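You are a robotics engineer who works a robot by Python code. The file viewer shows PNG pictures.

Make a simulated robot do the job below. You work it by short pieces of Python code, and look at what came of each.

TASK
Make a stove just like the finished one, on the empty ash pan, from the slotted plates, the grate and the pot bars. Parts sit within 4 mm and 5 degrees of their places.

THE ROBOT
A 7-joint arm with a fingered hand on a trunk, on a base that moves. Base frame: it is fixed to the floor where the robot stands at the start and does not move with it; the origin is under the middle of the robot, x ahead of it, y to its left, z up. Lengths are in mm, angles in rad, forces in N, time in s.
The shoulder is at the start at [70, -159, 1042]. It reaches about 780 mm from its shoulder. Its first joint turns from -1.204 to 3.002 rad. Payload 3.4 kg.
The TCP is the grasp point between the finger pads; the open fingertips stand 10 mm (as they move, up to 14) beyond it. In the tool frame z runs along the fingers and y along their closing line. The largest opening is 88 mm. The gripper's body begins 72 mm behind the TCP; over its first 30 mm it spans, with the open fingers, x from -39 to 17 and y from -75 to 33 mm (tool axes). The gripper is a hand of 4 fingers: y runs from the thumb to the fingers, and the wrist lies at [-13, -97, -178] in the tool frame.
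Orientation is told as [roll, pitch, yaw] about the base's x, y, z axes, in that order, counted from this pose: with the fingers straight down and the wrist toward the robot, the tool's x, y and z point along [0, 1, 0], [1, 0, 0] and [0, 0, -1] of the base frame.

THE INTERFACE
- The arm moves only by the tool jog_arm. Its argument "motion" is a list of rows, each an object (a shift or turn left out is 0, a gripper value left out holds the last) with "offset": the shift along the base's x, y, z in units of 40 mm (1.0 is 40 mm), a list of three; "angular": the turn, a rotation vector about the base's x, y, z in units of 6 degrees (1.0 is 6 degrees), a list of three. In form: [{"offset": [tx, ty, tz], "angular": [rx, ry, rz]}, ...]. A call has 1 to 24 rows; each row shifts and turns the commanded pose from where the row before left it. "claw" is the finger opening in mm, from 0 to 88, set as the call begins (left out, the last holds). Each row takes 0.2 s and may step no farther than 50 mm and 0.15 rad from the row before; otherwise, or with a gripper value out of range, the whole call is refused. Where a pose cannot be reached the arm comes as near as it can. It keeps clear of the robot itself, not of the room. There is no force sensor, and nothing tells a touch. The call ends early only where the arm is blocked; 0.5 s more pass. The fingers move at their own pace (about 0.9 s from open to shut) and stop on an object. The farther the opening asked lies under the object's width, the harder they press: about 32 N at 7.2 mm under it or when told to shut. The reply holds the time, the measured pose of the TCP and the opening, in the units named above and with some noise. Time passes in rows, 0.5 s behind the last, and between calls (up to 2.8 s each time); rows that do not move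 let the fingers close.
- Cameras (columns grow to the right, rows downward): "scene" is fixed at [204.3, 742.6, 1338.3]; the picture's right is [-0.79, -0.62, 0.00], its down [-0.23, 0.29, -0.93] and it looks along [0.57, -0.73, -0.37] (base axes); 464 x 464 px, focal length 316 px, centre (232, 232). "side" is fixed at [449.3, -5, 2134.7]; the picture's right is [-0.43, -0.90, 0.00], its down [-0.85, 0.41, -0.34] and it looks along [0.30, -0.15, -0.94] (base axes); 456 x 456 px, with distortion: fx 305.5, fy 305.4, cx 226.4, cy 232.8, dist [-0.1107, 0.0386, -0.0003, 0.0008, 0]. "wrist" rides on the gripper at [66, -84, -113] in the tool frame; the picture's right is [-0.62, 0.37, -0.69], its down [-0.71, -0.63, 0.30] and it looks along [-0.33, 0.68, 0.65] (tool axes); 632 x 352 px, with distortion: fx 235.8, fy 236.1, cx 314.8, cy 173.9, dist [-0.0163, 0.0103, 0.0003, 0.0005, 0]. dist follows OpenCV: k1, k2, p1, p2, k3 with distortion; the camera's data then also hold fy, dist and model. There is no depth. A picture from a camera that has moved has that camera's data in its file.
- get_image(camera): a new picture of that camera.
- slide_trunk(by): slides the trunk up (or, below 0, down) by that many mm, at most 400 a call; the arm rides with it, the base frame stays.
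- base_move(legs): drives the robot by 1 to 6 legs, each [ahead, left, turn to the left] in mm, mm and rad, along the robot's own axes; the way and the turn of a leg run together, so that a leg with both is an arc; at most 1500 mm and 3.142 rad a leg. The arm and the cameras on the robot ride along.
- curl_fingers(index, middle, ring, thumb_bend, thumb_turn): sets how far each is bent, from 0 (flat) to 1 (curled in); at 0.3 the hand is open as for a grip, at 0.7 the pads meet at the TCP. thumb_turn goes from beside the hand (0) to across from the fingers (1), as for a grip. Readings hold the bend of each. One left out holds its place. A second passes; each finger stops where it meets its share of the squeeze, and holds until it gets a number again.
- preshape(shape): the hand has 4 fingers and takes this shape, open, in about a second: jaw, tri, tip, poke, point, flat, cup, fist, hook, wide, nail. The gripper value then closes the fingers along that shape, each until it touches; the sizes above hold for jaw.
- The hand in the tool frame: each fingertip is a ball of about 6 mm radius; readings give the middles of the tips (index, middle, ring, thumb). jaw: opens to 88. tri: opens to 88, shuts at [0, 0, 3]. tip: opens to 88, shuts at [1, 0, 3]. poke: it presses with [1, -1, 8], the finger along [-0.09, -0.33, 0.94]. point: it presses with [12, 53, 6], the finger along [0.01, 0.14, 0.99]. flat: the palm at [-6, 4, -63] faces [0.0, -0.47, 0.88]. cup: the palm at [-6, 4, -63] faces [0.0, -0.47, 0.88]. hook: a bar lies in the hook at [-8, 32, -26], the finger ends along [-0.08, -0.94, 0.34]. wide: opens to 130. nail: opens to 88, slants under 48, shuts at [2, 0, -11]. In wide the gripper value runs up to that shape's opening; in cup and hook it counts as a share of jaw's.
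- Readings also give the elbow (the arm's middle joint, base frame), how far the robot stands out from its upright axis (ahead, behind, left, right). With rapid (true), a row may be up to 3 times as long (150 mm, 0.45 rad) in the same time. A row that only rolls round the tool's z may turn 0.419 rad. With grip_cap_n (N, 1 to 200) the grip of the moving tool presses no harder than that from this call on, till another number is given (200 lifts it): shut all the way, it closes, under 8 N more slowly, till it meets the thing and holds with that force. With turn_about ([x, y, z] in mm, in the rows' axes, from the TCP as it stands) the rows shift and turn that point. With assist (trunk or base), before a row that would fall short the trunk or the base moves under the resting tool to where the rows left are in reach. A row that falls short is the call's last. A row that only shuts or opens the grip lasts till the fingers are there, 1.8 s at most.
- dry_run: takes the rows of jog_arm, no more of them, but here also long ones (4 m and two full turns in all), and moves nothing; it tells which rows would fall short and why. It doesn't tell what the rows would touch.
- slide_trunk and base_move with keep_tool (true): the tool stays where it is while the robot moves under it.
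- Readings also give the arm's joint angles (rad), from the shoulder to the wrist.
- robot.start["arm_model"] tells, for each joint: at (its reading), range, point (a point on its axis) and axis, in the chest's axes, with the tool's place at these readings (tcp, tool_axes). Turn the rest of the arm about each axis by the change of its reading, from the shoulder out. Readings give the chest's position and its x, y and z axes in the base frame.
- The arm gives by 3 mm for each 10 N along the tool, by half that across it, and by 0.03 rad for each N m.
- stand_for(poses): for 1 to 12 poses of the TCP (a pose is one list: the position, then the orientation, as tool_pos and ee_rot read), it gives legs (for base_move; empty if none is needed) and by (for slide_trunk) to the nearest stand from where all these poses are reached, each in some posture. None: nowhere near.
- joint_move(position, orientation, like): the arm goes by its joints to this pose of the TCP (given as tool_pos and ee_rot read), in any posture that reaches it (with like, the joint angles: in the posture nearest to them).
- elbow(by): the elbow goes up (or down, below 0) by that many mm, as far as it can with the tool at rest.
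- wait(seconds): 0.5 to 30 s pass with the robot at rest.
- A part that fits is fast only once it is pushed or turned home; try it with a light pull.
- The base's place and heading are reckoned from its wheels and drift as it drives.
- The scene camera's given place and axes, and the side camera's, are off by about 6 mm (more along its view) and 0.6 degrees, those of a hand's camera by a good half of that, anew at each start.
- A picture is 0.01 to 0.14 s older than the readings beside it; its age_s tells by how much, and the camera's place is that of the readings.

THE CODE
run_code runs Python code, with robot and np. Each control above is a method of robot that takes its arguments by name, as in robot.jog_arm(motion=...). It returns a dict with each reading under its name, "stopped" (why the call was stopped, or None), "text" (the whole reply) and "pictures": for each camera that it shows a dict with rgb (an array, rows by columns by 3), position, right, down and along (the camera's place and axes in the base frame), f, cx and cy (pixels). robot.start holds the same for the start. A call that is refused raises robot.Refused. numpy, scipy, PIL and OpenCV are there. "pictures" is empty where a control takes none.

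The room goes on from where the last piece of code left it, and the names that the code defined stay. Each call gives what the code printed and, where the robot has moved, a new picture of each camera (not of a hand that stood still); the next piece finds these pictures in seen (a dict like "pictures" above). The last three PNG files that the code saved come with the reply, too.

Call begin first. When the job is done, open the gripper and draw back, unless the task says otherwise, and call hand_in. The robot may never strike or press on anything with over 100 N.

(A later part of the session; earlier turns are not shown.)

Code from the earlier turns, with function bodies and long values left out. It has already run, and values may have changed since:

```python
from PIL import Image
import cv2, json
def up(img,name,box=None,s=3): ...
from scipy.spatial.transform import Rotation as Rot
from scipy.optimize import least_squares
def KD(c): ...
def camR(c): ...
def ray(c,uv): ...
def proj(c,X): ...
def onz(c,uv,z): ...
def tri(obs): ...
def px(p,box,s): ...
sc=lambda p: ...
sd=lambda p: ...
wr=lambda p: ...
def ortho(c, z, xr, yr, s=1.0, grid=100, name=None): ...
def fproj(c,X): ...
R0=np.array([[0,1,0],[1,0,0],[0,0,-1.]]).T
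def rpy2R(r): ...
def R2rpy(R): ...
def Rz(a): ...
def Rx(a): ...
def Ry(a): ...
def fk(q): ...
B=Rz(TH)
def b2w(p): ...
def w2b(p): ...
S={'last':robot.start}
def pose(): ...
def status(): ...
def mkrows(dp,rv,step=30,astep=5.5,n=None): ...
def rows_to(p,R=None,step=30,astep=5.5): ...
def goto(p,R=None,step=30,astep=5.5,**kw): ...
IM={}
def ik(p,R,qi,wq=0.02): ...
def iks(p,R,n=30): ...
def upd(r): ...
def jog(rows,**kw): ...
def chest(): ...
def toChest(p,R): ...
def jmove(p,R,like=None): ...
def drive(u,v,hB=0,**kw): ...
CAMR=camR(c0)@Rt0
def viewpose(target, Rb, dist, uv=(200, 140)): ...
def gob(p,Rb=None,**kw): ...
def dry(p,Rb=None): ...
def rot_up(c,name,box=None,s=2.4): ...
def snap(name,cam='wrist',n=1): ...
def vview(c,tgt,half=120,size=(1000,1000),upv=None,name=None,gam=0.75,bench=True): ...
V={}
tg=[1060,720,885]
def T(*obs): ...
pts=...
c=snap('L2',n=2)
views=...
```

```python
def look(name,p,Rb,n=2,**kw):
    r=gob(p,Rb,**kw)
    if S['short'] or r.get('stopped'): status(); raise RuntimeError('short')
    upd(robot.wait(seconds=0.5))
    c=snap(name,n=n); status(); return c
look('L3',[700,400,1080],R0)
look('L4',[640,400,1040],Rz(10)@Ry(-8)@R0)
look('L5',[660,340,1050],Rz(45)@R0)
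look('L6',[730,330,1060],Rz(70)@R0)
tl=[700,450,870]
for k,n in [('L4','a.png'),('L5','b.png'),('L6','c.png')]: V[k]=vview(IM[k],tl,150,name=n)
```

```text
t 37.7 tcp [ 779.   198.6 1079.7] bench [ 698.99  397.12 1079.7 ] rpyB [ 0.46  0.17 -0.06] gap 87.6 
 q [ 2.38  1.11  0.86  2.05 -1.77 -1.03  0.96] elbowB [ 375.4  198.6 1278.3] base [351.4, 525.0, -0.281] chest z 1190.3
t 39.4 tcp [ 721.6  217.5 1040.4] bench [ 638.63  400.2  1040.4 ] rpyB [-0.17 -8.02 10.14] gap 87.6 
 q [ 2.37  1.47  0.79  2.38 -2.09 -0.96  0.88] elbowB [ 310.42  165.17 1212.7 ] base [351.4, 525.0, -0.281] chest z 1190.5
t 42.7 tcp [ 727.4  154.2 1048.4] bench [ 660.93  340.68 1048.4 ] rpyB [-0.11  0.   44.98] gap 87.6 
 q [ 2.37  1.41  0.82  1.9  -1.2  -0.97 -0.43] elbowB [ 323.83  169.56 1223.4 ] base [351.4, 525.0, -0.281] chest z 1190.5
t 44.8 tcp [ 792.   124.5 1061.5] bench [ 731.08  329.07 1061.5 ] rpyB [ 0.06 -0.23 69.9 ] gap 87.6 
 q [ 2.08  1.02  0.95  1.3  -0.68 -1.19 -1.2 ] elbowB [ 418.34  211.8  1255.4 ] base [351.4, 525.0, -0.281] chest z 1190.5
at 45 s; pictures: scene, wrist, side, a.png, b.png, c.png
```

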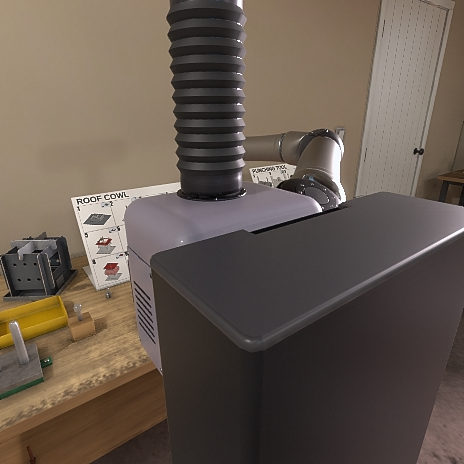

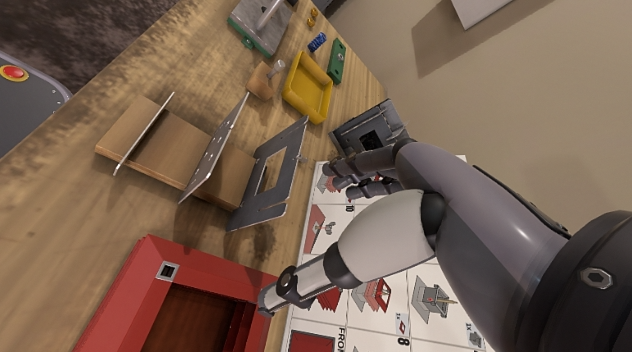

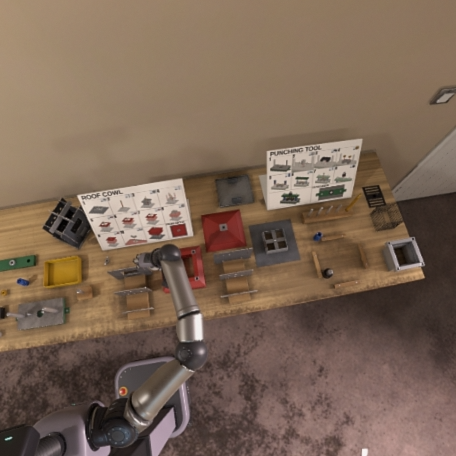

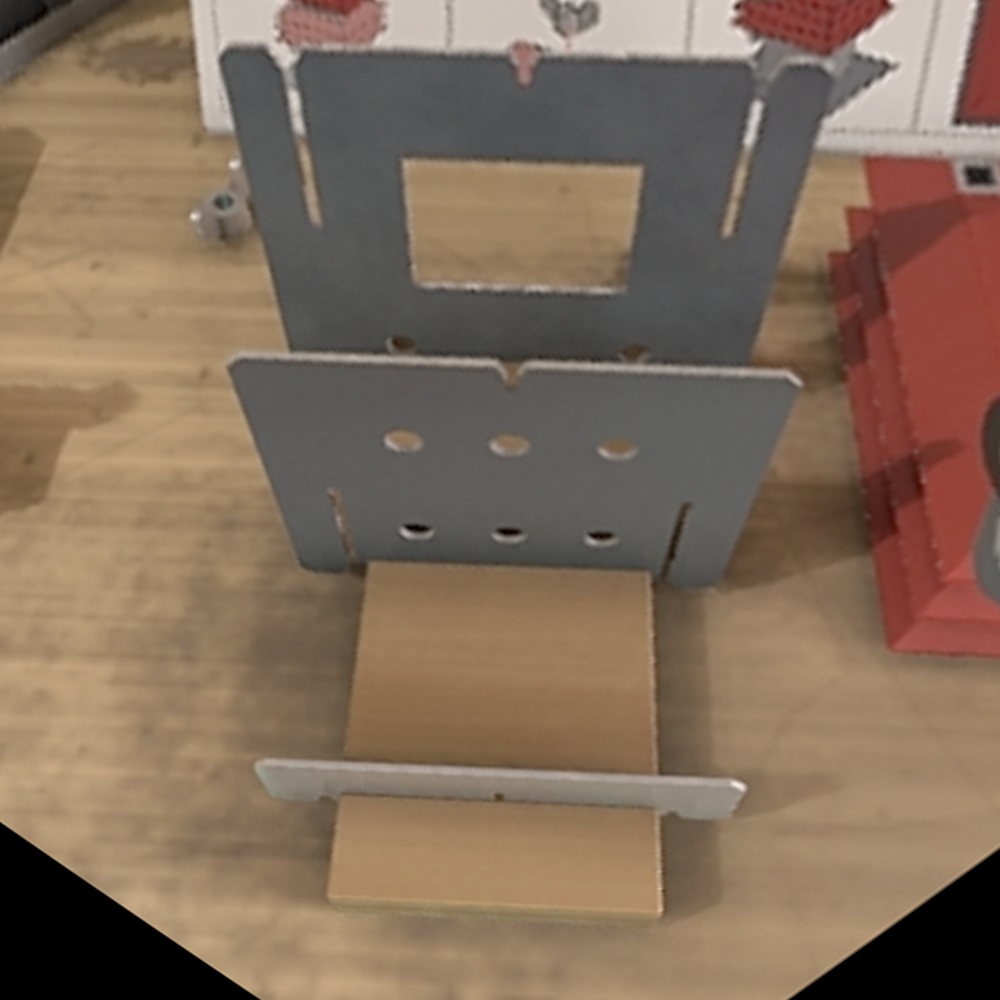

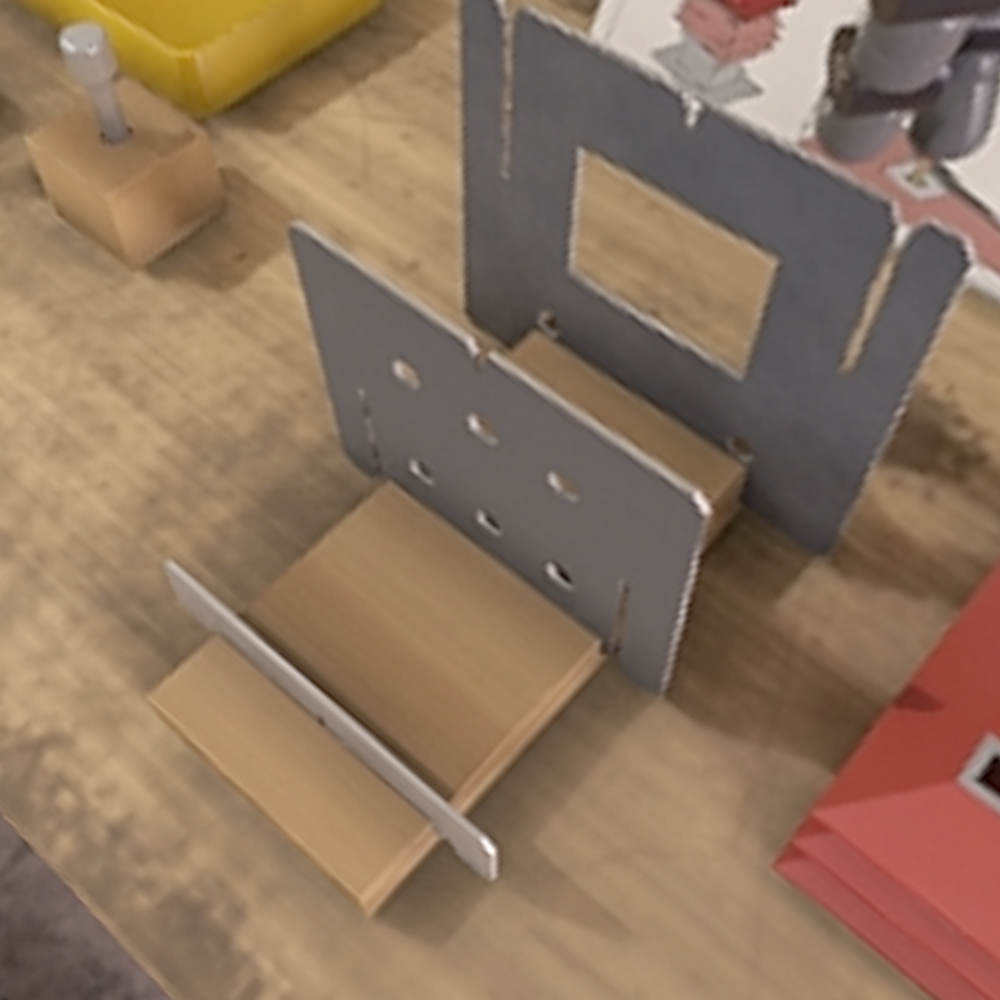

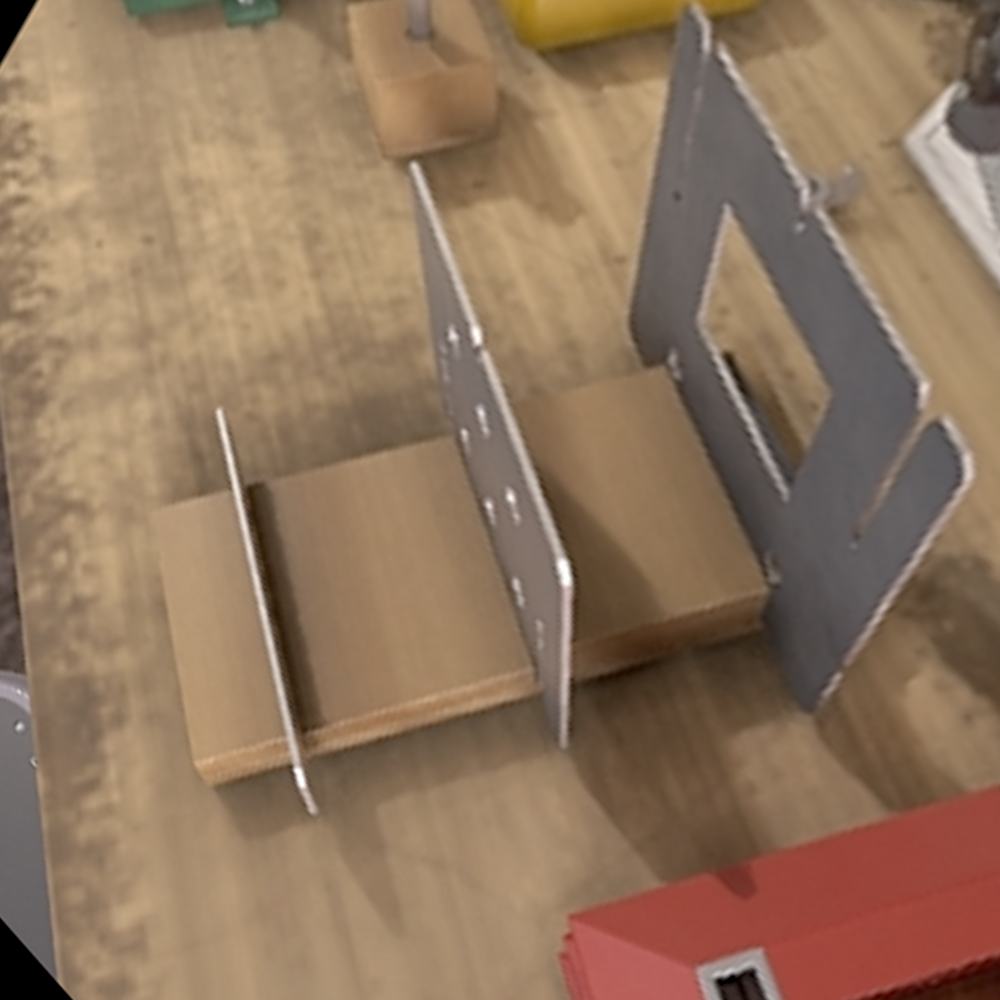

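```python
look('L7',[720,420,1120],Rz(20)@Rx(12)@R0)
look('L8',[680,470,1060],Rz(-30)@R0)
look('L9',[760,480,1070],Rz(-70)@R0)
look('L10',[810,470,1060],Rz(-95)@R0)
for k,n in [('L8','a.png'),('L9','b.png'),('L10','c.png')]: V[k]=vview(IM[k],tl,150,name=n)
```

```text
t 48.1 tcp [ 803.8  215.8 1117.2] bench [ 718.37  420.25 1117.2 ] rpyB [11.86 -0.11 20.06] gap 87.6 
 q [ 2.51  0.99  0.69  1.79 -1.07 -0.78  0.23] elbowB [ 381.74  217.13 1314.  ] base [351.4, 525.0, -0.281] chest z 1192.7
t 51.1 tcp [ 779.2  273.6 1061.3] bench [ 679.39  469.51 1061.3 ] rpyB [  0.34   0.17 -29.96] gap 87.6 
 q [ 2.66  0.36  0.47  2.11 -1.56 -0.87  1.9 ] elbowB [ 411.19  351.25 1417.2 ] base [351.4, 525.0, -0.281] chest z 1192.0
t 55.0 tcp [ 860.9  262.2 1071.2] bench [ 761.2   480.08 1071.2 ] rpyB [ -0.23   0.34 -69.96] gap 87.6 
 q [ 2.34  0.07  0.53  1.42 -1.13 -1.3   2.06] elbowB [ 484.68  433.15 1369.3 ] base [351.4, 525.0, -0.281] chest z 1193.1
t 57.1 tcp [ 906.4  239.8 1060. ] bench [ 811.    470.48 1060.  ] rpyB [ -0.06   0.   -95.05] gap 87.6 
 q [ 2.   -0.09  0.46  0.72 -0.96 -1.64  2.07] elbowB [ 528.49  473.85 1285.  ] base [351.4, 525.0, -0.281] chest z 1193.1
at 57 s; pictures: scene, wrist, side, a.png, b.png, c.png
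```

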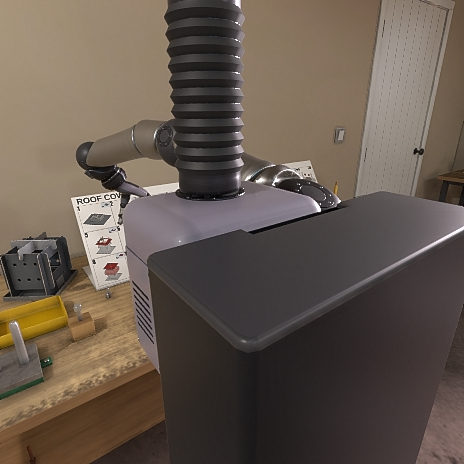

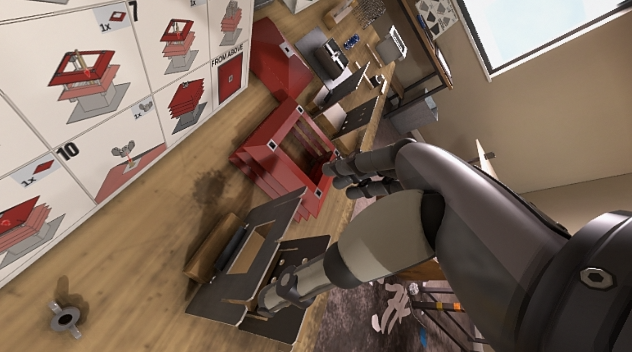

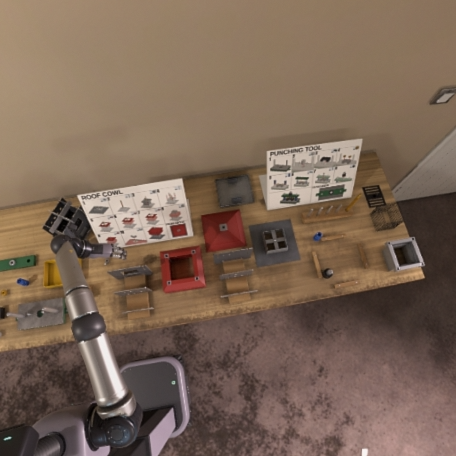

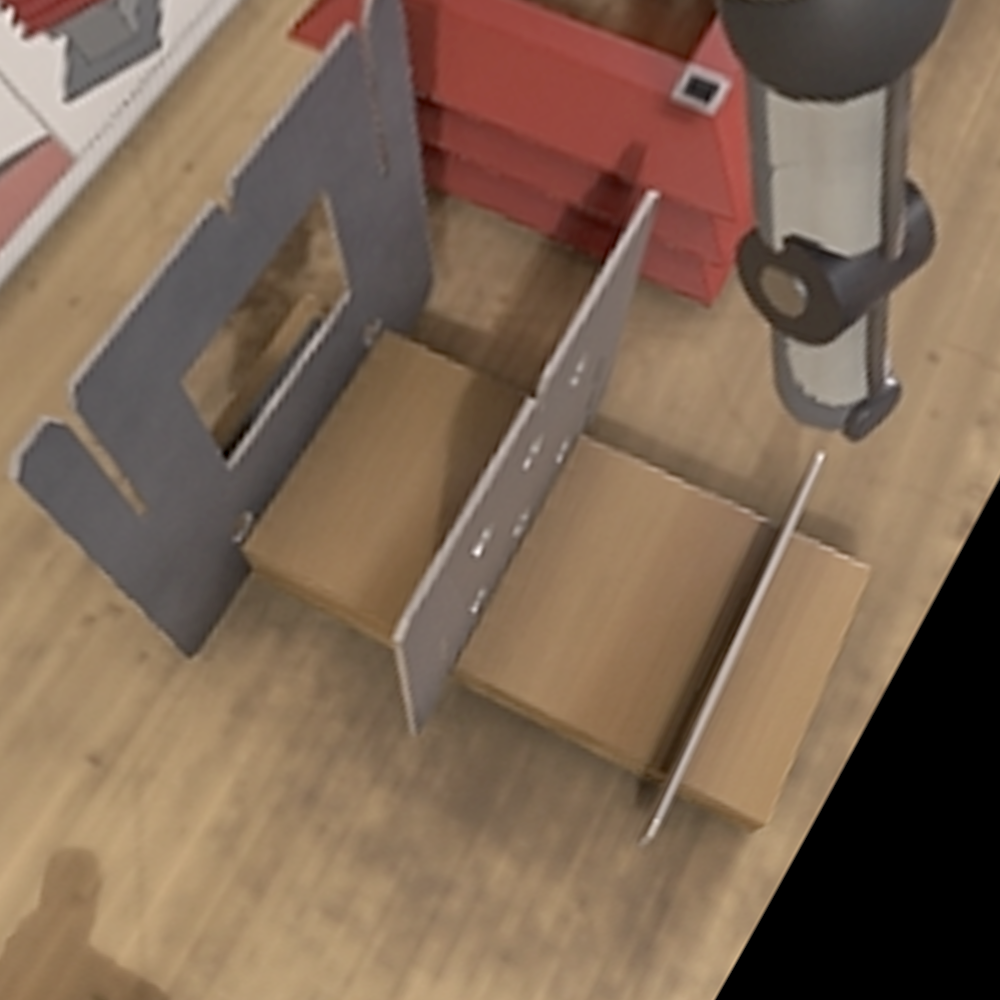

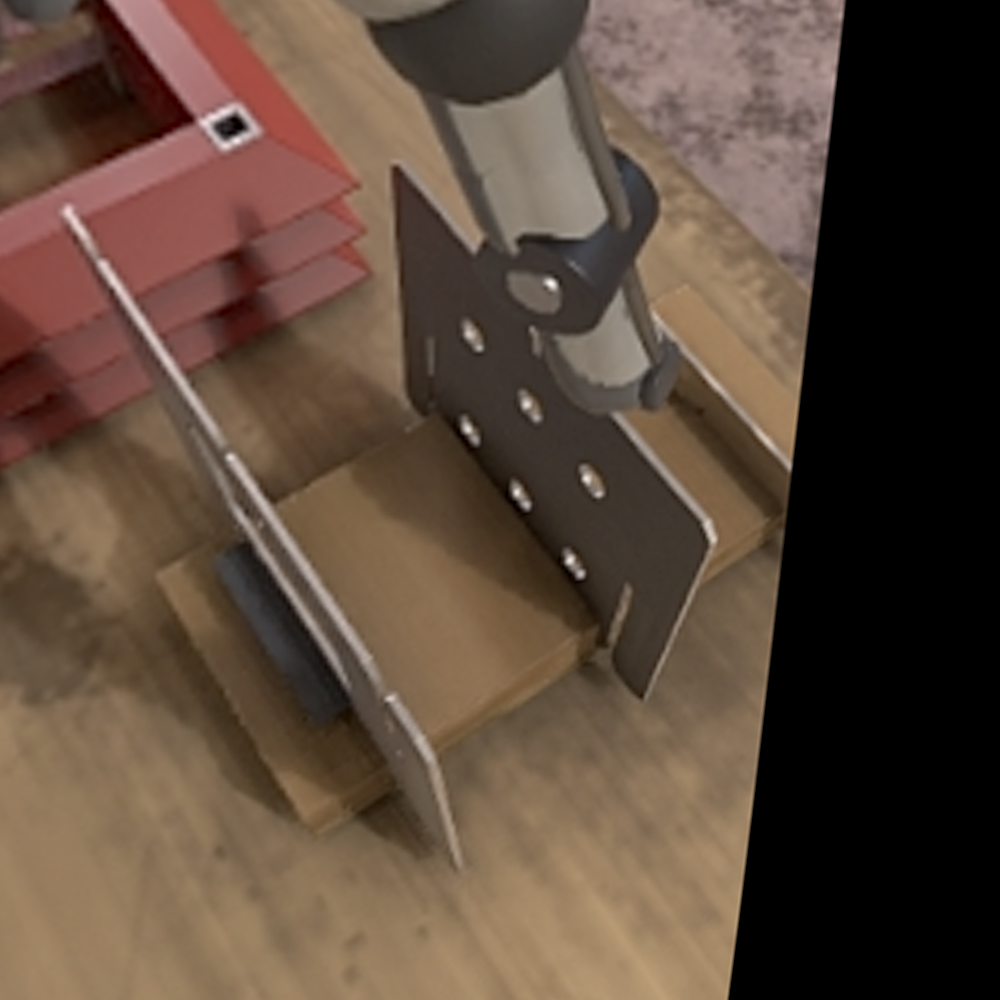

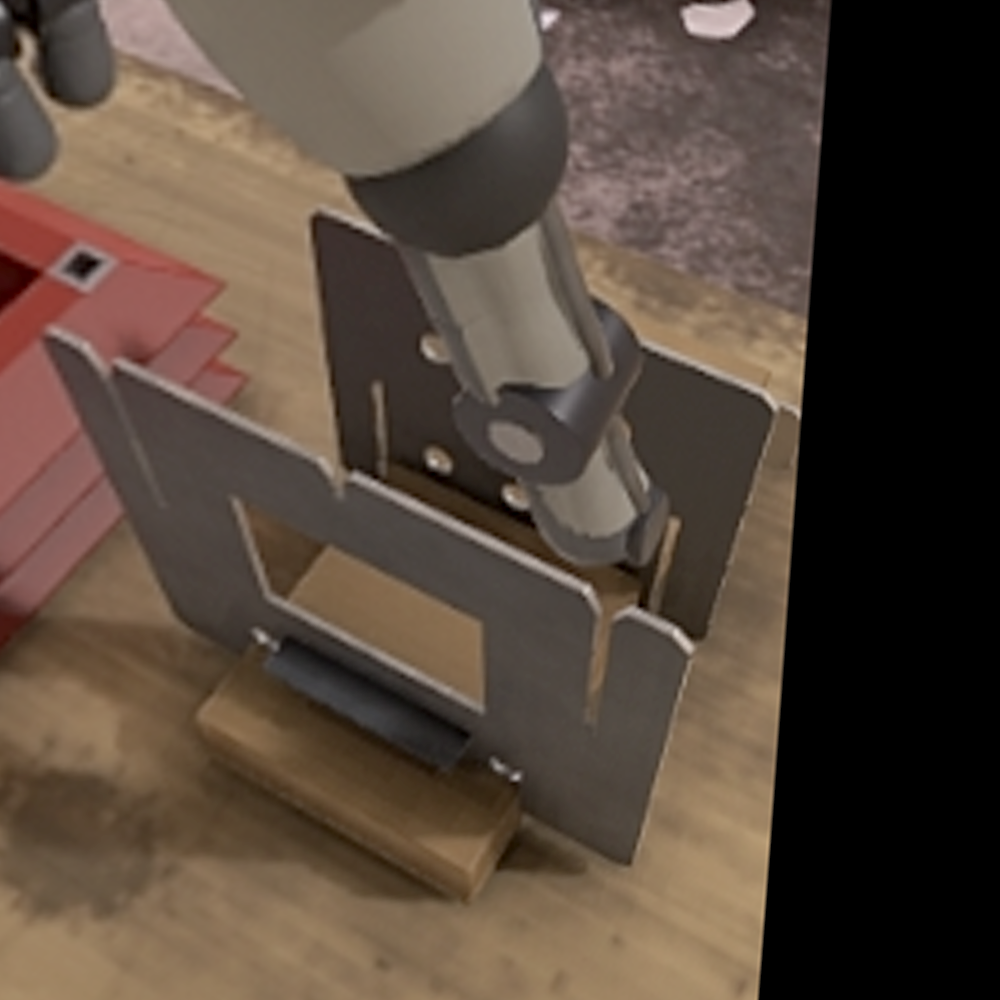

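```python
import pickle,os
def save():
    pickle.dump(IM,open('IM.pkl','wb'))
save()
# hand mask (open jaw), generous
HM=np.zeros((352,632),np.uint8)
cv2.fillPoly(HM,[np.array([(316,155),(350,143),(395,132),(430,138),(480,158),(570,215),(632,200),(632,352),(490,352),(440,275),(360,295),(300,315),(255,322),(250,290),(275,262),(320,245),(345,210),(325,200)])],255)
def planemap(c,O,e1,e2,w,h,s):
    a,b=np.meshgrid(np.arange(int(w*s))/s,np.arange(int(h*s))/s)
    pts=O+a.reshape(-1,1)*e1+b.reshape(-1,1)*e2
    uv=fproj(c,pts).astype(np.float32); mx=uv[:,0].reshape(a.shape);my=uv[:,1].reshape(a.shape)
    g=cv2.cvtColor(c['rgb'],cv2.COLOR_RGB2GRAY)
    im=cv2.remap(g,mx,my,cv2.INTER_CUBIC)
    ok=cv2.remap(255-HM,mx,my,cv2.INTER_NEAREST)
    return im,ok,mx,my
for k in ['L2','L3','L4','L5','L6','L7','L8','L9','L10']:
    c=IM[k]; print(k, c['R'].T@(c['position']-c['tcp']), np.degrees(Rot.from_matrix((camR(c)@c['R'])@CAMR.T).as_rotvec()))
ims=[planemap(IM[k],b2w([1000,800,818]),b2w([0,-1,0]),b2w([-1,0,0]),700,500,0.7)[0] for k in ['L2','L3','L4','L5','L6','L7','L8','L9','L10']]
Image.fromarray(np.vstack([np.hstack(ims[i:i+3]) for i in (0,3,6)])).save('a.png')
```

```text
L2 [  65.33  -84.68 -112.74] [-0.06  0.03  0.12]
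L3 [  67.82  -82.18 -112.72] [-0.09 -0.15  0.2 ]
L4 [  64.62  -83.32 -111.51] [-0.07 -0.04  0.05]
L5 [  66.37  -83.94 -113.33] [-0.16 -0.07  0.19]
L6 [  64.84  -82.48 -111.57] [-0.18 -0.03  0.09]
L7 [  65.62  -83.84 -112.89] [ 0.02 -0.05  0.23]
L8 [  68.81  -84.16 -112.04] [-0.11 -0.11  0.15]
L9 [  65.47  -84.11 -112.96] [ 0.01 -0.09  0.05]
L10 [  65.56  -84.62 -112.07] [-0.09 -0.16  0.16]
at 57 s; pictures: a.png
```

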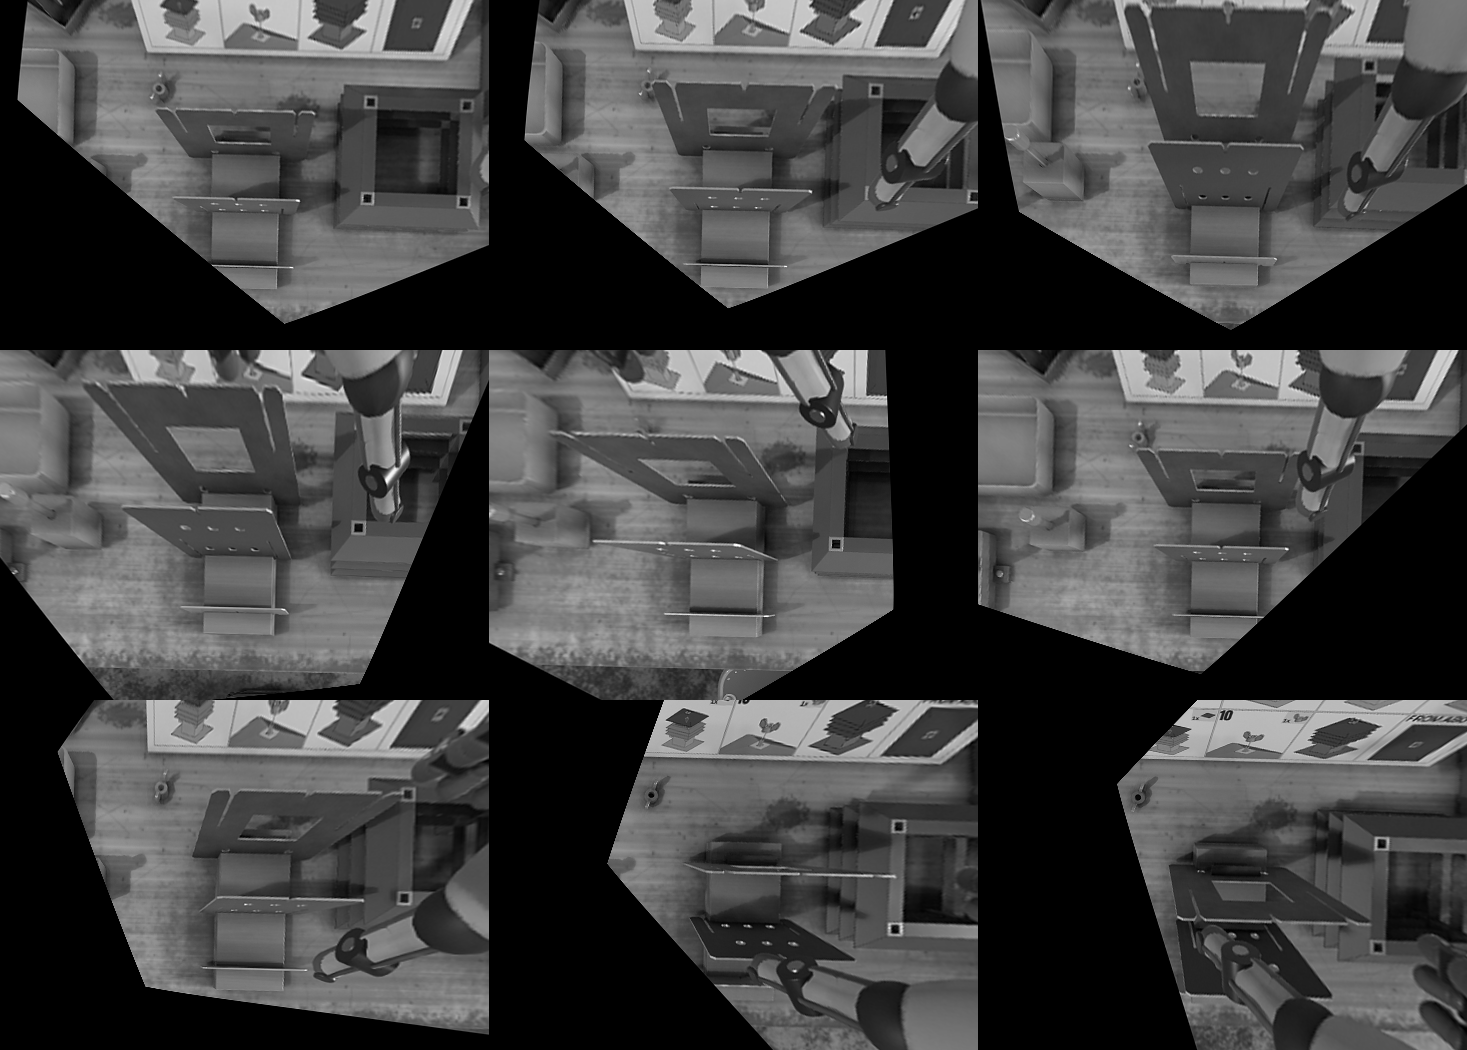

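```python
for i in range(6):
    r=upd(robot.wait(seconds=0.5)); c=robot.get_image(camera='wrist')['pictures']['wrist']
    print(r['tool_pos'],r['ee_rot'],r['joint angles'],c['position'],np.round(c['along'],4).tolist(),r['chest position'])
for i in range(4):
    c=robot.get_image(camera='wrist')['pictures']['wrist'];print(c['position'],np.round(c['along'],4).tolist())
```

```text
[906.4, 239.8, 1060.1] [0.0, 0.0, -1.926] [1.995, -0.091, 0.456, 0.716, -0.96, -1.635, 2.073] [ 997.4  296.3 1172.2] [-0.5434, -0.528, -0.6526] [352.0, 525.4, 1193.1]
[906.4, 239.8, 1060.1] [0.0, 0.0, -1.926] [1.995, -0.091, 0.456, 0.716, -0.96, -1.635, 2.073] [ 997.4  296.3 1172.2] [-0.5435, -0.5279, -0.6526] [352.0, 525.4, 1193.1]
[906.4, 239.8, 1060.1] [0.0, 0.0, -1.926] [1.995, -0.091, 0.456, 0.716, -0.96, -1.635, 2.073] [ 997.4  296.3 1172.1] [-0.5435, -0.5279, -0.6526] [352.0, 525.4, 1193.1]
[906.4, 239.8, 1060.1] [0.0, 0.0, -1.926] [1.995, -0.091, 0.456, 0.716, -0.96, -1.635, 2.073] [ 997.4  296.3 1172.1] [-0.5435, -0.5279, -0.6526] [352.0, 525.4, 1193.1]
[906.4, 239.8, 1060.1] [0.0, 0.0, -1.926] [1.995, -0.091, 0.456, 0.716, -0.96, -1.635, 2.073] [ 997.4  296.3 1172.1] [-0.5434, -0.5279, -0.6526] [352.0, 525.4, 1193.1]
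[906.4, 239.8, 1060.1] [0.0, 0.0, -1.926] [1.995, -0.091, 0.456, 0.716, -0.96, -1.635, 2.073] [ 997.4  296.3 1172.1] [-0.5435, -0.5279, -0.6526] [352.0, 525.4, 1193.1]
[ 997.4  296.3 1172.1] [-0.5435, -0.5279, -0.6526]
[ 997.4  296.3 1172.1] [-0.5435, -0.5279, -0.6526]
[ 997.4  296.3 1172.1] [-0.5435, -0.5279, -0.6526]
[ 997.4  296.3 1172.1] [-0.5435, -0.5279, -0.6526]
at 60 s; pictures: scene, wrist, side
```

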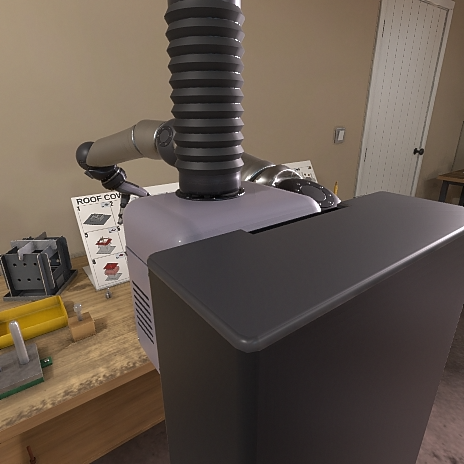

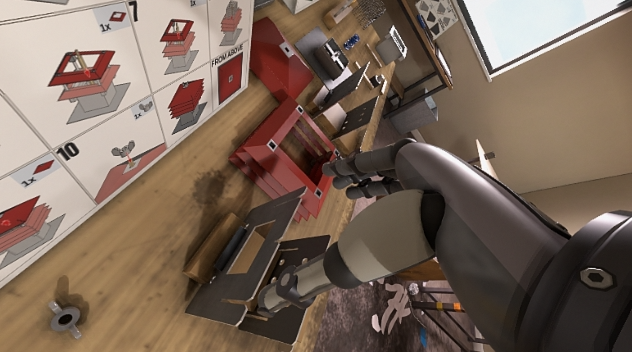

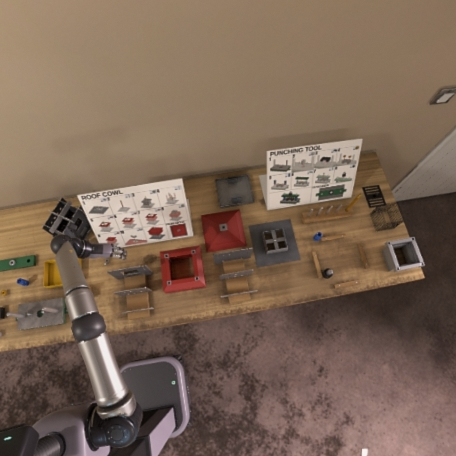

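```python
sift=cv2.SIFT_create(nfeatures=4000,contrastThreshold=0.012)
def feats(c,plane):
    im,ok,mx,my=planemap(c,*plane)
    ok=cv2.erode(ok,np.ones((15,15),np.uint8))
    return im,ok,mx,my
def match_tracks(keys,plane,win=14,maxd=14,step=10,thr=0.9):
    F={k:feats(IM[k],plane) for k in keys}
    tracks=[]
    taken=np.zeros(F[keys[0]][0].shape,np.uint8)
    hp={k:(cv2.GaussianBlur(F[k][0].astype(np.float32),(0,0),1.0)-cv2.GaussianBlur(F[k][0].astype(np.float32),(0,0),7)) for k in keys}
    for k0 in keys:
        im,ok,mx,my=F[k0]
        m=cv2.erode(ok,np.ones((2*win,2*win),np.uint8)); m[taken>0]=0
        cs=cv2.goodFeaturesToTrack(hp[k0],250,0.002,step*1.5,mask=m,blockSize=11)
        if cs is None: continue
        for x,y in cs.reshape(-1,2).astype(int):
            if min(x,y)<win+maxd+1 or x>im.shape[1]-win-maxd-2 or y>im.shape[0]-win-maxd-2: continue
            tp=hp[k0][y-win:y+win+1,x-win:x+win+1]
            ob={k0:np.array([mx[y,x],my[y,x]])}
            for k in keys:
                if k==k0 or F[k][1][y-win:y+win+1,x-win:x+win+1].min()==0: continue
                res=cv2.matchTemplate(hp[k][y-win-maxd:y+win+maxd+1,x-win-maxd:x+win+maxd+1],tp,cv2.TM_CCOEFF_NORMED)
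                _,mv,_,(i,j)=cv2.minMaxLoc(res)
                if mv<thr or i in(0,2*maxd) or j in(0,2*maxd): continue
                g=np.array([res[j,i+1]-res[j,i-1],res[j+1,i]-res[j-1,i]])/2
                H=np.array([[res[j,i+1]+res[j,i-1]-2*mv,(res[j+1,i+1]+res[j-1,i-1]-res[j+1,i-1]-res[j-1,i+1])/4],[0,res[j+1,i]+res[j-1,i]-2*mv]]);H[1,0]=H[0,1]
                ev=np.linalg.eigvalsh(-H)
                if ev[0]<0.15*ev[1] or ev[0]<=0: continue
                d=-np.linalg.solve(H,g)
                xx=x+i-maxd+d[0];yy=y+j-maxd+d[1]
                ob[k]=np.array([cv2.getRectSubPix(F[k][2],(1,1),(float(xx),float(yy)))[0,0],cv2.getRectSubPix(F[k][3],(1,1),(float(xx),float(yy)))[0,0]])
            if len(ob)>=3:
                tracks.append(ob); cv2.circle(taken,(int(x),int(y)),step,255,-1)
    return tracks
KL=['L2','L3','L4','L5','L6','L7','L8','L9','L10']
tabplane=(b2w([1000,800,818]),b2w([0,-1,0]),b2w([-1,0,0]),700,500,1.2)
e2=np.array([921-1073,0,813-1073.]);e2/=np.linalg.norm(e2)
boardplane=(b2w([1085,640,1095]),b2w([0,-1,0]),b2w(e2),520,350,1.2)
t1=match_tracks(KL,tabplane,thr=.85);t2=match_tracks(KL,boardplane,thr=.85,maxd=20)
print(len(t1),len(t2),sum(map(len,t1)),sum(map(len,t2)))
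for k in KL: print(k,sum(k in t for t in t1),sum(k in t for t in t2))
```

```text
369 330 1557 1438
L2 184 306
L3 189 224
L4 180 165
L5 223 59
L6 192 25
L7 290 123
L8 189 237
L9 65 187
L10 45 112
at 60 s; pictures: none, as the robot has not moved
```

```python
def corr(c,h):
    # h: mount correction in the camera frame (t mm, rotvec deg)
    d=dict(c); Rc=camR(c)  # world->cam
    d['position']=np.array(c['position'])+Rc.T@h[:3]
    Rn=Rot.from_rotvec(np.radians(h[3:6])).as_matrix().T@Rc
    d['right'],d['down'],d['along']=Rn
    if len(h)>6: d['f']=c['f']*(1+h[6]/100);d['fy']=c['fy']*(1+h[6]/100)
    if len(h)>7: d['cx']=c['cx']+h[7];d['cy']=c['cy']+h[8]
    return d
def undist(c,uv):
    K,D=KD(c)
    return cv2.undistortPointsIter(np.array(uv,float).reshape(-1,1,2),K,D,None,None,(cv2.TERM_CRITERIA_COUNT,20,0)).reshape(-1,2)
def pack(tracks,keys):
    return {k:(np.array([i for i,t in enumerate(tracks) if k in t]),np.array([t[k] for t in tracks if k in t],float)) for k in keys if any(k in t for t in tracks)}
def ba_res(cams,pk,n):
    A=np.zeros((n,3,3));b=np.zeros((n,3))
    for k,(idx,uv) in pk.items():
        c=cams[k];x=undist(c,uv);d=np.c_[x,np.ones(len(x))]@camR(c);d/=np.linalg.norm(d,axis=1)[:,None]
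        M=np.eye(3)-d[:,:,None]*d[:,None,:];A[idx]+=M;b[idx]+=M@c['position']
    X=np.linalg.solve(A,b[:,:,None])[:,:,0]
    res={k:fproj(cams[k],X[idx])-uv for k,(idx,uv) in pk.items()}
    return X,res
def ba(tracks,keys,nh=6,per=None,h0=None):
    pk=pack(tracks,keys);n=len(tracks);ks=list(pk)
    def cams(x):
        cs={}
        for i,k in enumerate(ks):
            c=corr(IM[k],x[:nh])
            if per: c=corr(c,x[nh+6*i:nh+6*i+6])
            cs[k]=c
        return cs
    def f(x):
        X,res=ba_res(cams(x),pk,n); r=np.concatenate([res[k].ravel() for k in ks])
        r=np.sign(r)*np.sqrt(np.log1p((r/.3)**2))
        if per: r=np.concatenate([r,(x[nh:].reshape(-1,6)/np.array([per[0]]*3+[per[1]]*3)).ravel()])
        return r
    x0=np.zeros(nh+(6*len(ks) if per else 0))
    if h0 is not None: x0[:len(h0)]=h0
    s=least_squares(f,x0+1e-4,diff_step=None,max_nfev=40)
    X,res=ba_res(cams(s.x),pk,n)
    err=np.zeros(n)
    for k,(idx,uv) in pk.items(): err[idx]=np.maximum(err[idx],np.linalg.norm(res[k],axis=1))
    print('h',np.round(s.x[:nh],3).tolist(),'median',{k:round(float(np.median(np.linalg.norm(res[k],axis=1))),2) for k in ks})
    if per: print(s.x[nh:].reshape(-1,6))
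    return s.x,X,err
tr=t1+t2
x,X,err=ba(tr,KL)
tr2=[t for t,e in zip(tr,err) if e<1.0];print(len(tr2))
x,X,err=ba(tr2,KL,h0=x)
x9,X9,err9=ba(tr2,KL,nh=9,h0=x)
xp,Xp,errp=ba(tr2,KL,per=(0.5,0.1),h0=x)
Xb=X@B; m=(abs(Xb[:,2]-818)<10)&(Xb[:,0]<900); print(np.percentile(Xb[m,2],[10,25,50,75,90]))
```

```text
h [-9.588, 6.263, 6.616, 0.71, -0.125, 0.009] median {'L2': 0.3, 'L3': 0.52, 'L4': 0.93, 'L5': 0.86, 'L6': 0.78, 'L7': 0.41, 'L8': 1.09, 'L9': 0.92, 'L10': 0.46}
317
h [-12.833, 8.705, 9.152, 0.915, -0.104, -0.124] median {'L2': 0.37, 'L3': 0.45, 'L4': 0.56, 'L5': 0.61, 'L6': 0.68, 'L7': 0.33, 'L8': 0.79, 'L9': 0.69, 'L10': 0.32}
h [-13.256, 9.763, 13.513, 0.699, -0.26, -0.178, -1.187, -1.112, 1.854] median {'L2': 0.34, 'L3': 0.34, 'L4': 0.5, 'L5': 0.6, 'L6': 0.66, 'L7': 0.32, 'L8': 0.62, 'L9': 0.69, 'L10': 0.34}
h [-8.329, -0.257, 5.185, -0.18, -0.092, 0.001] median {'L2': 0.07, 'L3': 0.07, 'L4': 0.03, 'L5': 0.04, 'L6': 0.06, 'L7': 0.06, 'L8': 0.08, 'L9': 0.08, 'L10': 0.08}
[[ 0.02 -0.45  0.21  0.04  0.02  0.02]
 [ 0.16  0.72 -0.37 -0.07 -0.    0.02]
 [-0.31 -0.44 -0.08  0.12 -0.01 -0.05]
 [ 0.07  0.33  0.25 -0.08  0.02  0.06]
 [-0.34 -0.35 -0.61  0.01 -0.07 -0.04]
 [ 0.29 -0.46  0.63  0.08  0.07  0.02]
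 [ 0.62  0.45  0.35 -0.09  0.1   0.05]
 [-0.43  0.15 -0.32 -0.   -0.07 -0.01]
 [-0.09  0.04 -0.06  0.   -0.03 -0.07]]
[808.1  808.16 808.49 809.55 811.38]
at 60 s; pictures: none, as the robot has not moved
```

```python
CP0=np.mean([IM[k]['R'].T@(IM[k]['position']-IM[k]['tcp']) for k in KL],0)
CR0=Rot.from_matrix([camR(IM[k])@IM[k]['R'] for k in KL]).mean().as_matrix()
print(CP0,CR0)
for i,k in enumerate(KL):
    c=IM[k]; cc=corr(corr(c,xp[:6]),xp[6+6*i:12+6*i]); c1=corr(c,xp[:6])
    d_ba=cc['position']-c1['position']; r_ba=np.degrees(Rot.from_matrix(camR(cc).T@camR(c1)).as_rotvec())
    d_tcp=c['tcp']+c['R']@CP0-c['position']; r_tcp=np.degrees(Rot.from_matrix((CR0@c['R'].T).T@camR(c)).as_rotvec())
    print(k,'BA',w2b(d_ba),w2b(r_ba),' TCPread',w2b(d_tcp),w2b(r_tcp))
views=[([760,430,1090],Rz(-30)@R0),([720,440,1090],Ry(25)@R0),([720,400,1090],Ry(-25)@R0),([720,380,1090],Rx(-25)@R0),([720,440,1090],Rx(25)@R0)]
for p,Rb in views: print(p,dry(p,Rb).split('\n')[0])
```

```text
[  66.05  -83.7  -112.42] [[-0.62  0.37 -0.69]
 [-0.71 -0.63  0.3 ]
 [-0.32  0.68  0.65]]
L2 BA [0.43 0.24 0.01] [ 0.02 -0.04  0.01]  TCPread [ 0.99  0.71 -0.31] [-0.07 -0.08 -0.  ]
L3 BA [-0.64 -0.49  0.14] [-0.01  0.04 -0.06]  TCPread [-1.52 -1.77 -0.3 ] [ 0.08  0.04 -0.02]
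L4 BA [ 0.01  0.54 -0.02] [ 0.01 -0.05  0.12]  TCPread [-0.75  1.32  0.85] [-0.08 -0.02  0.05]
L5 BA [ 0.25 -0.26 -0.22] [-0.01  0.01 -0.1 ]  TCPread [ 0.39 -0.06 -0.91] [-0.02  0.03 -0.09]
L6 BA [-0.73 -0.08  0.28] [-0.05  0.04  0.05]  TCPread [-1.55 -0.74  0.85] [-0.07 -0.08 -0.05]
L7 BA [ 0.79  0.24 -0.08] [ 0.03 -0.1  -0.  ]  TCPread [-0.05  0.54 -0.37] [ 0.11 -0.07 -0.02]
L8 BA [-0.25 -0.81  0.06] [-0.07  0.01 -0.13]  TCPread [-0.98 -2.62  0.37] [ 0.04  0.03 -0.02]
L9 BA [ 0.09  0.53 -0.13] [ 0.07 -0.02  0.03]  TCPread [ 0.68 -0.18 -0.54] [-0.02  0.01  0.13]
L10 BA [ 0.05  0.09 -0.04] [0.05 0.02 0.06]  TCPread [ 0.41 -0.96  0.36] [ 0.06 -0.07  0.  ]
[760, 430, 1090] every row is in reach
[720, 440, 1090] every row is in reach
[720, 400, 1090] every row is in reach
[720, 380, 1090] every row is in reach
[720, 440, 1090] every row is in reach
at 60 s; pictures: scene, wrist, side
```

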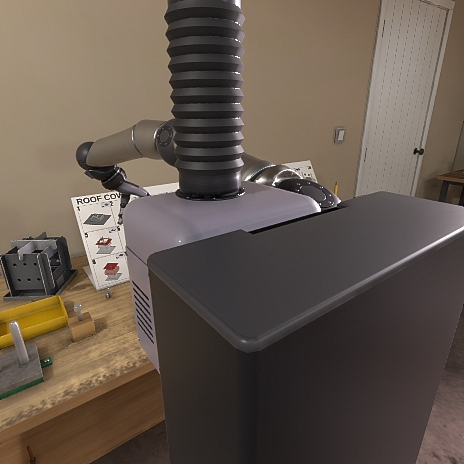

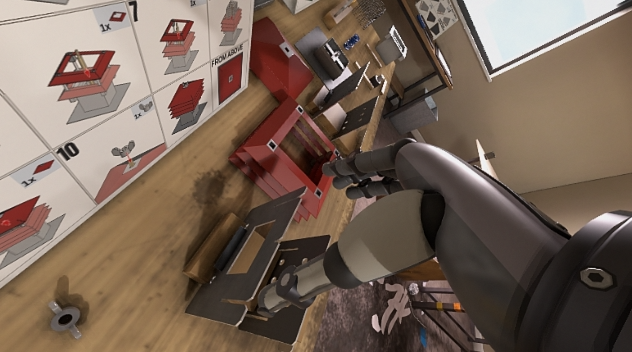

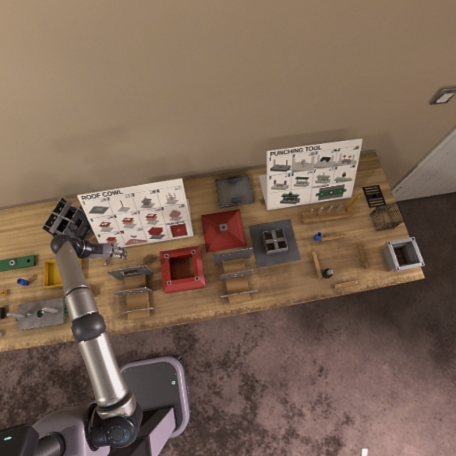

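```python
look('L11',[760,430,1090],Rz(-30)@R0)
look('L12',[720,440,1090],Ry(25)@R0)
look('L13',[720,380,1090],Rx(-25)@R0)
look('L14',[720,400,1090],Ry(-22)@R0)
look('L15',[720,440,1090],Rx(25)@R0)
look('L16',[760,420,1150],Rz(20)@Ry(30)@R0)
save()
```

```text
t 63.7 tcp [ 846.1  215.  1091. ] bench [ 759.38  430.64 1091.  ] rpyB [  0.11  -0.17 -30.19] gap 87.6 
 q [ 2.54  0.4   0.47  1.76 -1.45 -0.89  1.55] elbowB [ 433.95  338.92 1392.  ] base [351.4, 525.0, -0.281] chest z 1192.6
t 66.8 tcp [ 811.   233.8 1090.2] bench [ 720.56  439.51 1090.2 ] rpyB [ 0.23 24.81  0.46] gap 87.6 
 q [ 2.37  0.59  0.69  1.54 -1.01 -1.13  0.58] elbowB [ 452.9   296.93 1352.8 ] base [351.4, 525.0, -0.281] chest z 1192.6
t 69.3 tcp [ 793.8  178.4 1088.4] bench [ 718.59  381.54 1088.4 ] rpyB [-24.98   0.    -0.11] gap 87.6 
 q [ 2.64  0.55  0.43  1.98 -1.74 -0.92  1.07] elbowB [ 406.23  304.18 1394.6 ] base [351.4, 525.0, -0.281] chest z 1192.6
t 71.7 tcp [ 800.6  195.  1089.5] bench [ 720.77  399.35 1089.5 ] rpyB [ -0.23 -21.94  -0.17] gap 87.6 
 q [ 2.7   1.    0.38  2.23 -2.42 -0.74  1.58] elbowB [ 354.97  208.87 1324.3 ] base [351.4, 525.0, -0.281] chest z 1192.5
t 74.2 tcp [ 809.8  234.5 1091.5] bench [ 719.22  439.87 1091.5 ] rpyB [25.38 -0.23  0.06] gap 87.6 
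 q [ 2.6   0.96  0.47  1.94 -1.24 -0.5   0.82] elbowB [ 372.18  220.21 1323.8 ] base [351.4, 525.0, -0.281] chest z 1192.5
t 77.0 tcp [ 843.9  204.2 1149.3] bench [ 760.11  419.65 1149.3 ] rpyB [-0.11 30.19 19.71] gap 87.6 
 q [ 2.24  0.43  0.77  1.01 -0.82 -1.43 -0.03] elbowB [ 480.21  342.24 1338.4 ] base [351.4, 525.0, -0.281] chest z 1191.8
at 77 s; pictures: scene, wrist, side
```

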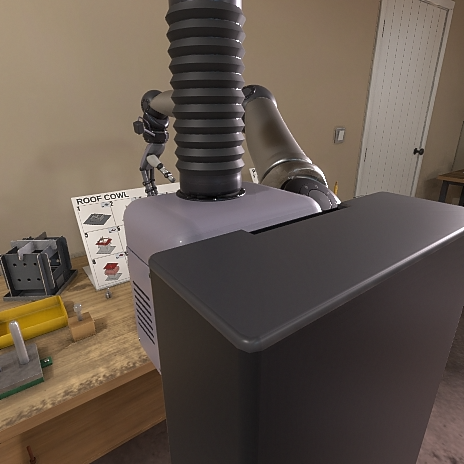

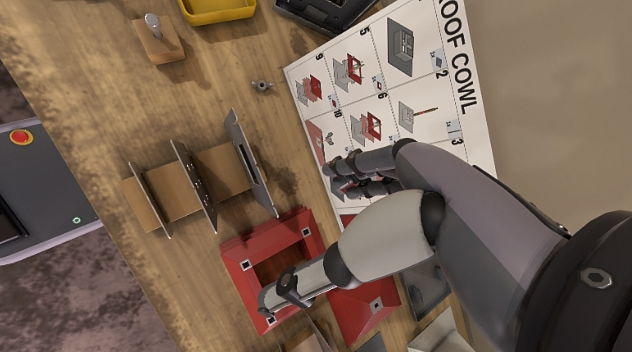

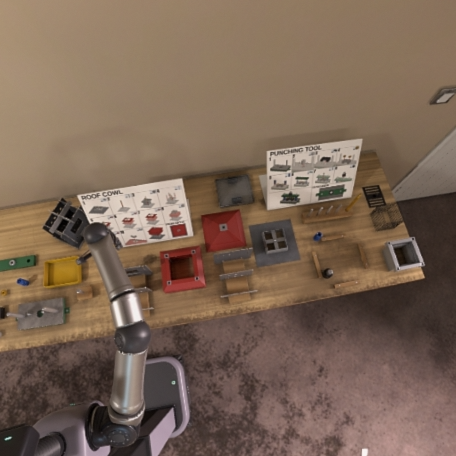

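```python
KL=['L%d'%i for i in range(2,17)]
CP0=np.mean([IM[k]['R'].T@(IM[k]['position']-IM[k]['tcp']) for k in KL],0)
CR0=Rot.from_matrix([camR(IM[k])@IM[k]['R'] for k in KL]).mean().as_matrix()
print(CP0,np.std([IM[k]['R'].T@(IM[k]['position']-IM[k]['tcp']) for k in KL],0))
def fuse(c,w=0.4):
    # best estimate of the TCP pose from the camera's and the tool's readings
    Rt=camR(c).T@CR0; 
    R=Rot.from_matrix([Rt,c['R']]).mean(weights=[.5,.5]).as_matrix()
    p=(1-w)*(np.array(c['position'])-R@CP0)+w*c['tcp']
    return p,R
def mkcam(c,p,R,h=None):
    d=dict(c); d['position']=p+R@CP0; d['right'],d['down'],d['along']=CR0@R.T; d['tp'],d['tR']=p,R
    return d if h is None else corr(d,h)
RAW=dict(IM)
for k in KL: IM[k]=mkcam(RAW[k],*fuse(RAW[k]))
tabplane=(b2w([1000,800,816]),b2w([0,-1,0]),b2w([-1,0,0]),700,500,1.2)
t1=match_tracks(KL,tabplane,thr=.87);t2=match_tracks(KL,boardplane,thr=.87,maxd=20)
tr=t1+t2
xp,Xp,errp=ba(tr,KL,per=(0.4,0.06))
tr2=[t for t,e in zip(tr,errp) if e<0.6];print(len(tr),len(tr2))
xp,Xp,errp=ba(tr2,KL,per=(0.4,0.06),h0=xp)
Xb=Xp@B; m=(abs(Xb[:,2]-815)<10)&(Xb[:,0]<900); print(np.percentile(Xb[m,2],[10,25,50,75,90]))
print('mount error in tool frame',CR0.T@xp[:3])
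```

```text
[  66.17  -83.64 -112.45] [1.07 1.03 0.73]
h [-3.552, -1.708, 1.959, -0.067, -0.145, -0.09] median {'L2': 0.07, 'L3': 0.07, 'L4': 0.06, 'L5': 0.04, 'L6': 0.05, 'L7': 0.06, 'L8': 0.08, 'L9': 0.09, 'L10': 0.12, 'L11': 0.07, 'L12': 0.05, 'L13': 0.07, 'L14': 0.06, 'L15': 0.07, 'L16': 0.05}
[[-0.03 -0.17  0.21  0.01 -0.04  0.01]
 [-0.12  0.37 -0.32 -0.03  0.06 -0.  ]
 [ 0.17 -0.69  0.76  0.04 -0.02  0.01]
 [ 0.12  0.56 -0.19 -0.06  0.04  0.03]
 [-0.54 -0.34 -0.45 -0.01 -0.06 -0.03]
 [ 0.   -0.63  0.07  0.02  0.   -0.04]
 [ 0.35  0.28  0.4  -0.03  0.06  0.05]
 [-0.9   0.3  -0.4  -0.02 -0.    0.02]
 [-0.02  0.11 -0.14  0.03 -0.05 -0.16]
 [ 0.09  0.08  0.46  0.01  0.02  0.05]
 [-0.15 -0.15  0.24 -0.04 -0.07  0.07]
 [-0.04  0.29 -0.67  0.02 -0.03 -0.01]
 [ 0.76 -0.32 -0.09  0.04  0.07  0.03]
 [ 0.18  0.34 -0.05 -0.02 -0.01 -0.03]
 [ 0.11 -0.01  0.17  0.04  0.03  0.  ]]
1094 1009
h [-3.565, -1.714, 1.916, -0.069, -0.141, -0.091] median {'L2': 0.07, 'L3': 0.06, 'L4': 0.06, 'L5': 0.04, 'L6': 0.05, 'L7': 0.05, 'L8': 0.08, 'L9': 0.09, 'L10': 0.11, 'L11': 0.06, 'L12': 0.05, 'L13': 0.06, 'L14': 0.06, 'L15': 0.06, 'L16': 0.05}
[[-0.02 -0.16  0.16  0.01 -0.04  0.01]
 [-0.16  0.36 -0.32 -0.04  0.06 -0.  ]
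 [ 0.19 -0.7   0.78  0.04 -0.02  0.01]
 [ 0.14  0.56 -0.17 -0.06  0.04  0.03]
 [-0.51 -0.32 -0.44 -0.   -0.06 -0.03]
 [-0.07 -0.64  0.07  0.02  0.01 -0.04]
 [ 0.31  0.3   0.42 -0.02  0.06  0.05]
 [-0.85  0.28 -0.42 -0.02 -0.    0.01]
 [ 0.03  0.08 -0.16  0.03 -0.06 -0.16]
 [ 0.1   0.06  0.45  0.01  0.03  0.05]
 [-0.14 -0.18  0.24 -0.05 -0.08  0.07]
 [-0.06  0.31 -0.62  0.02 -0.02 -0.01]
 [ 0.74 -0.27 -0.11  0.04  0.07  0.03]
 [ 0.19  0.34 -0.04 -0.02 -0.01 -0.03]
 [ 0.1  -0.01  0.16  0.04  0.03  0.01]]
[819.18 819.53 819.71 819.81 819.97]
mount error in tool frame [2.81 1.08 3.2 ]
at 77 s; pictures: none, as the robot has not moved
```

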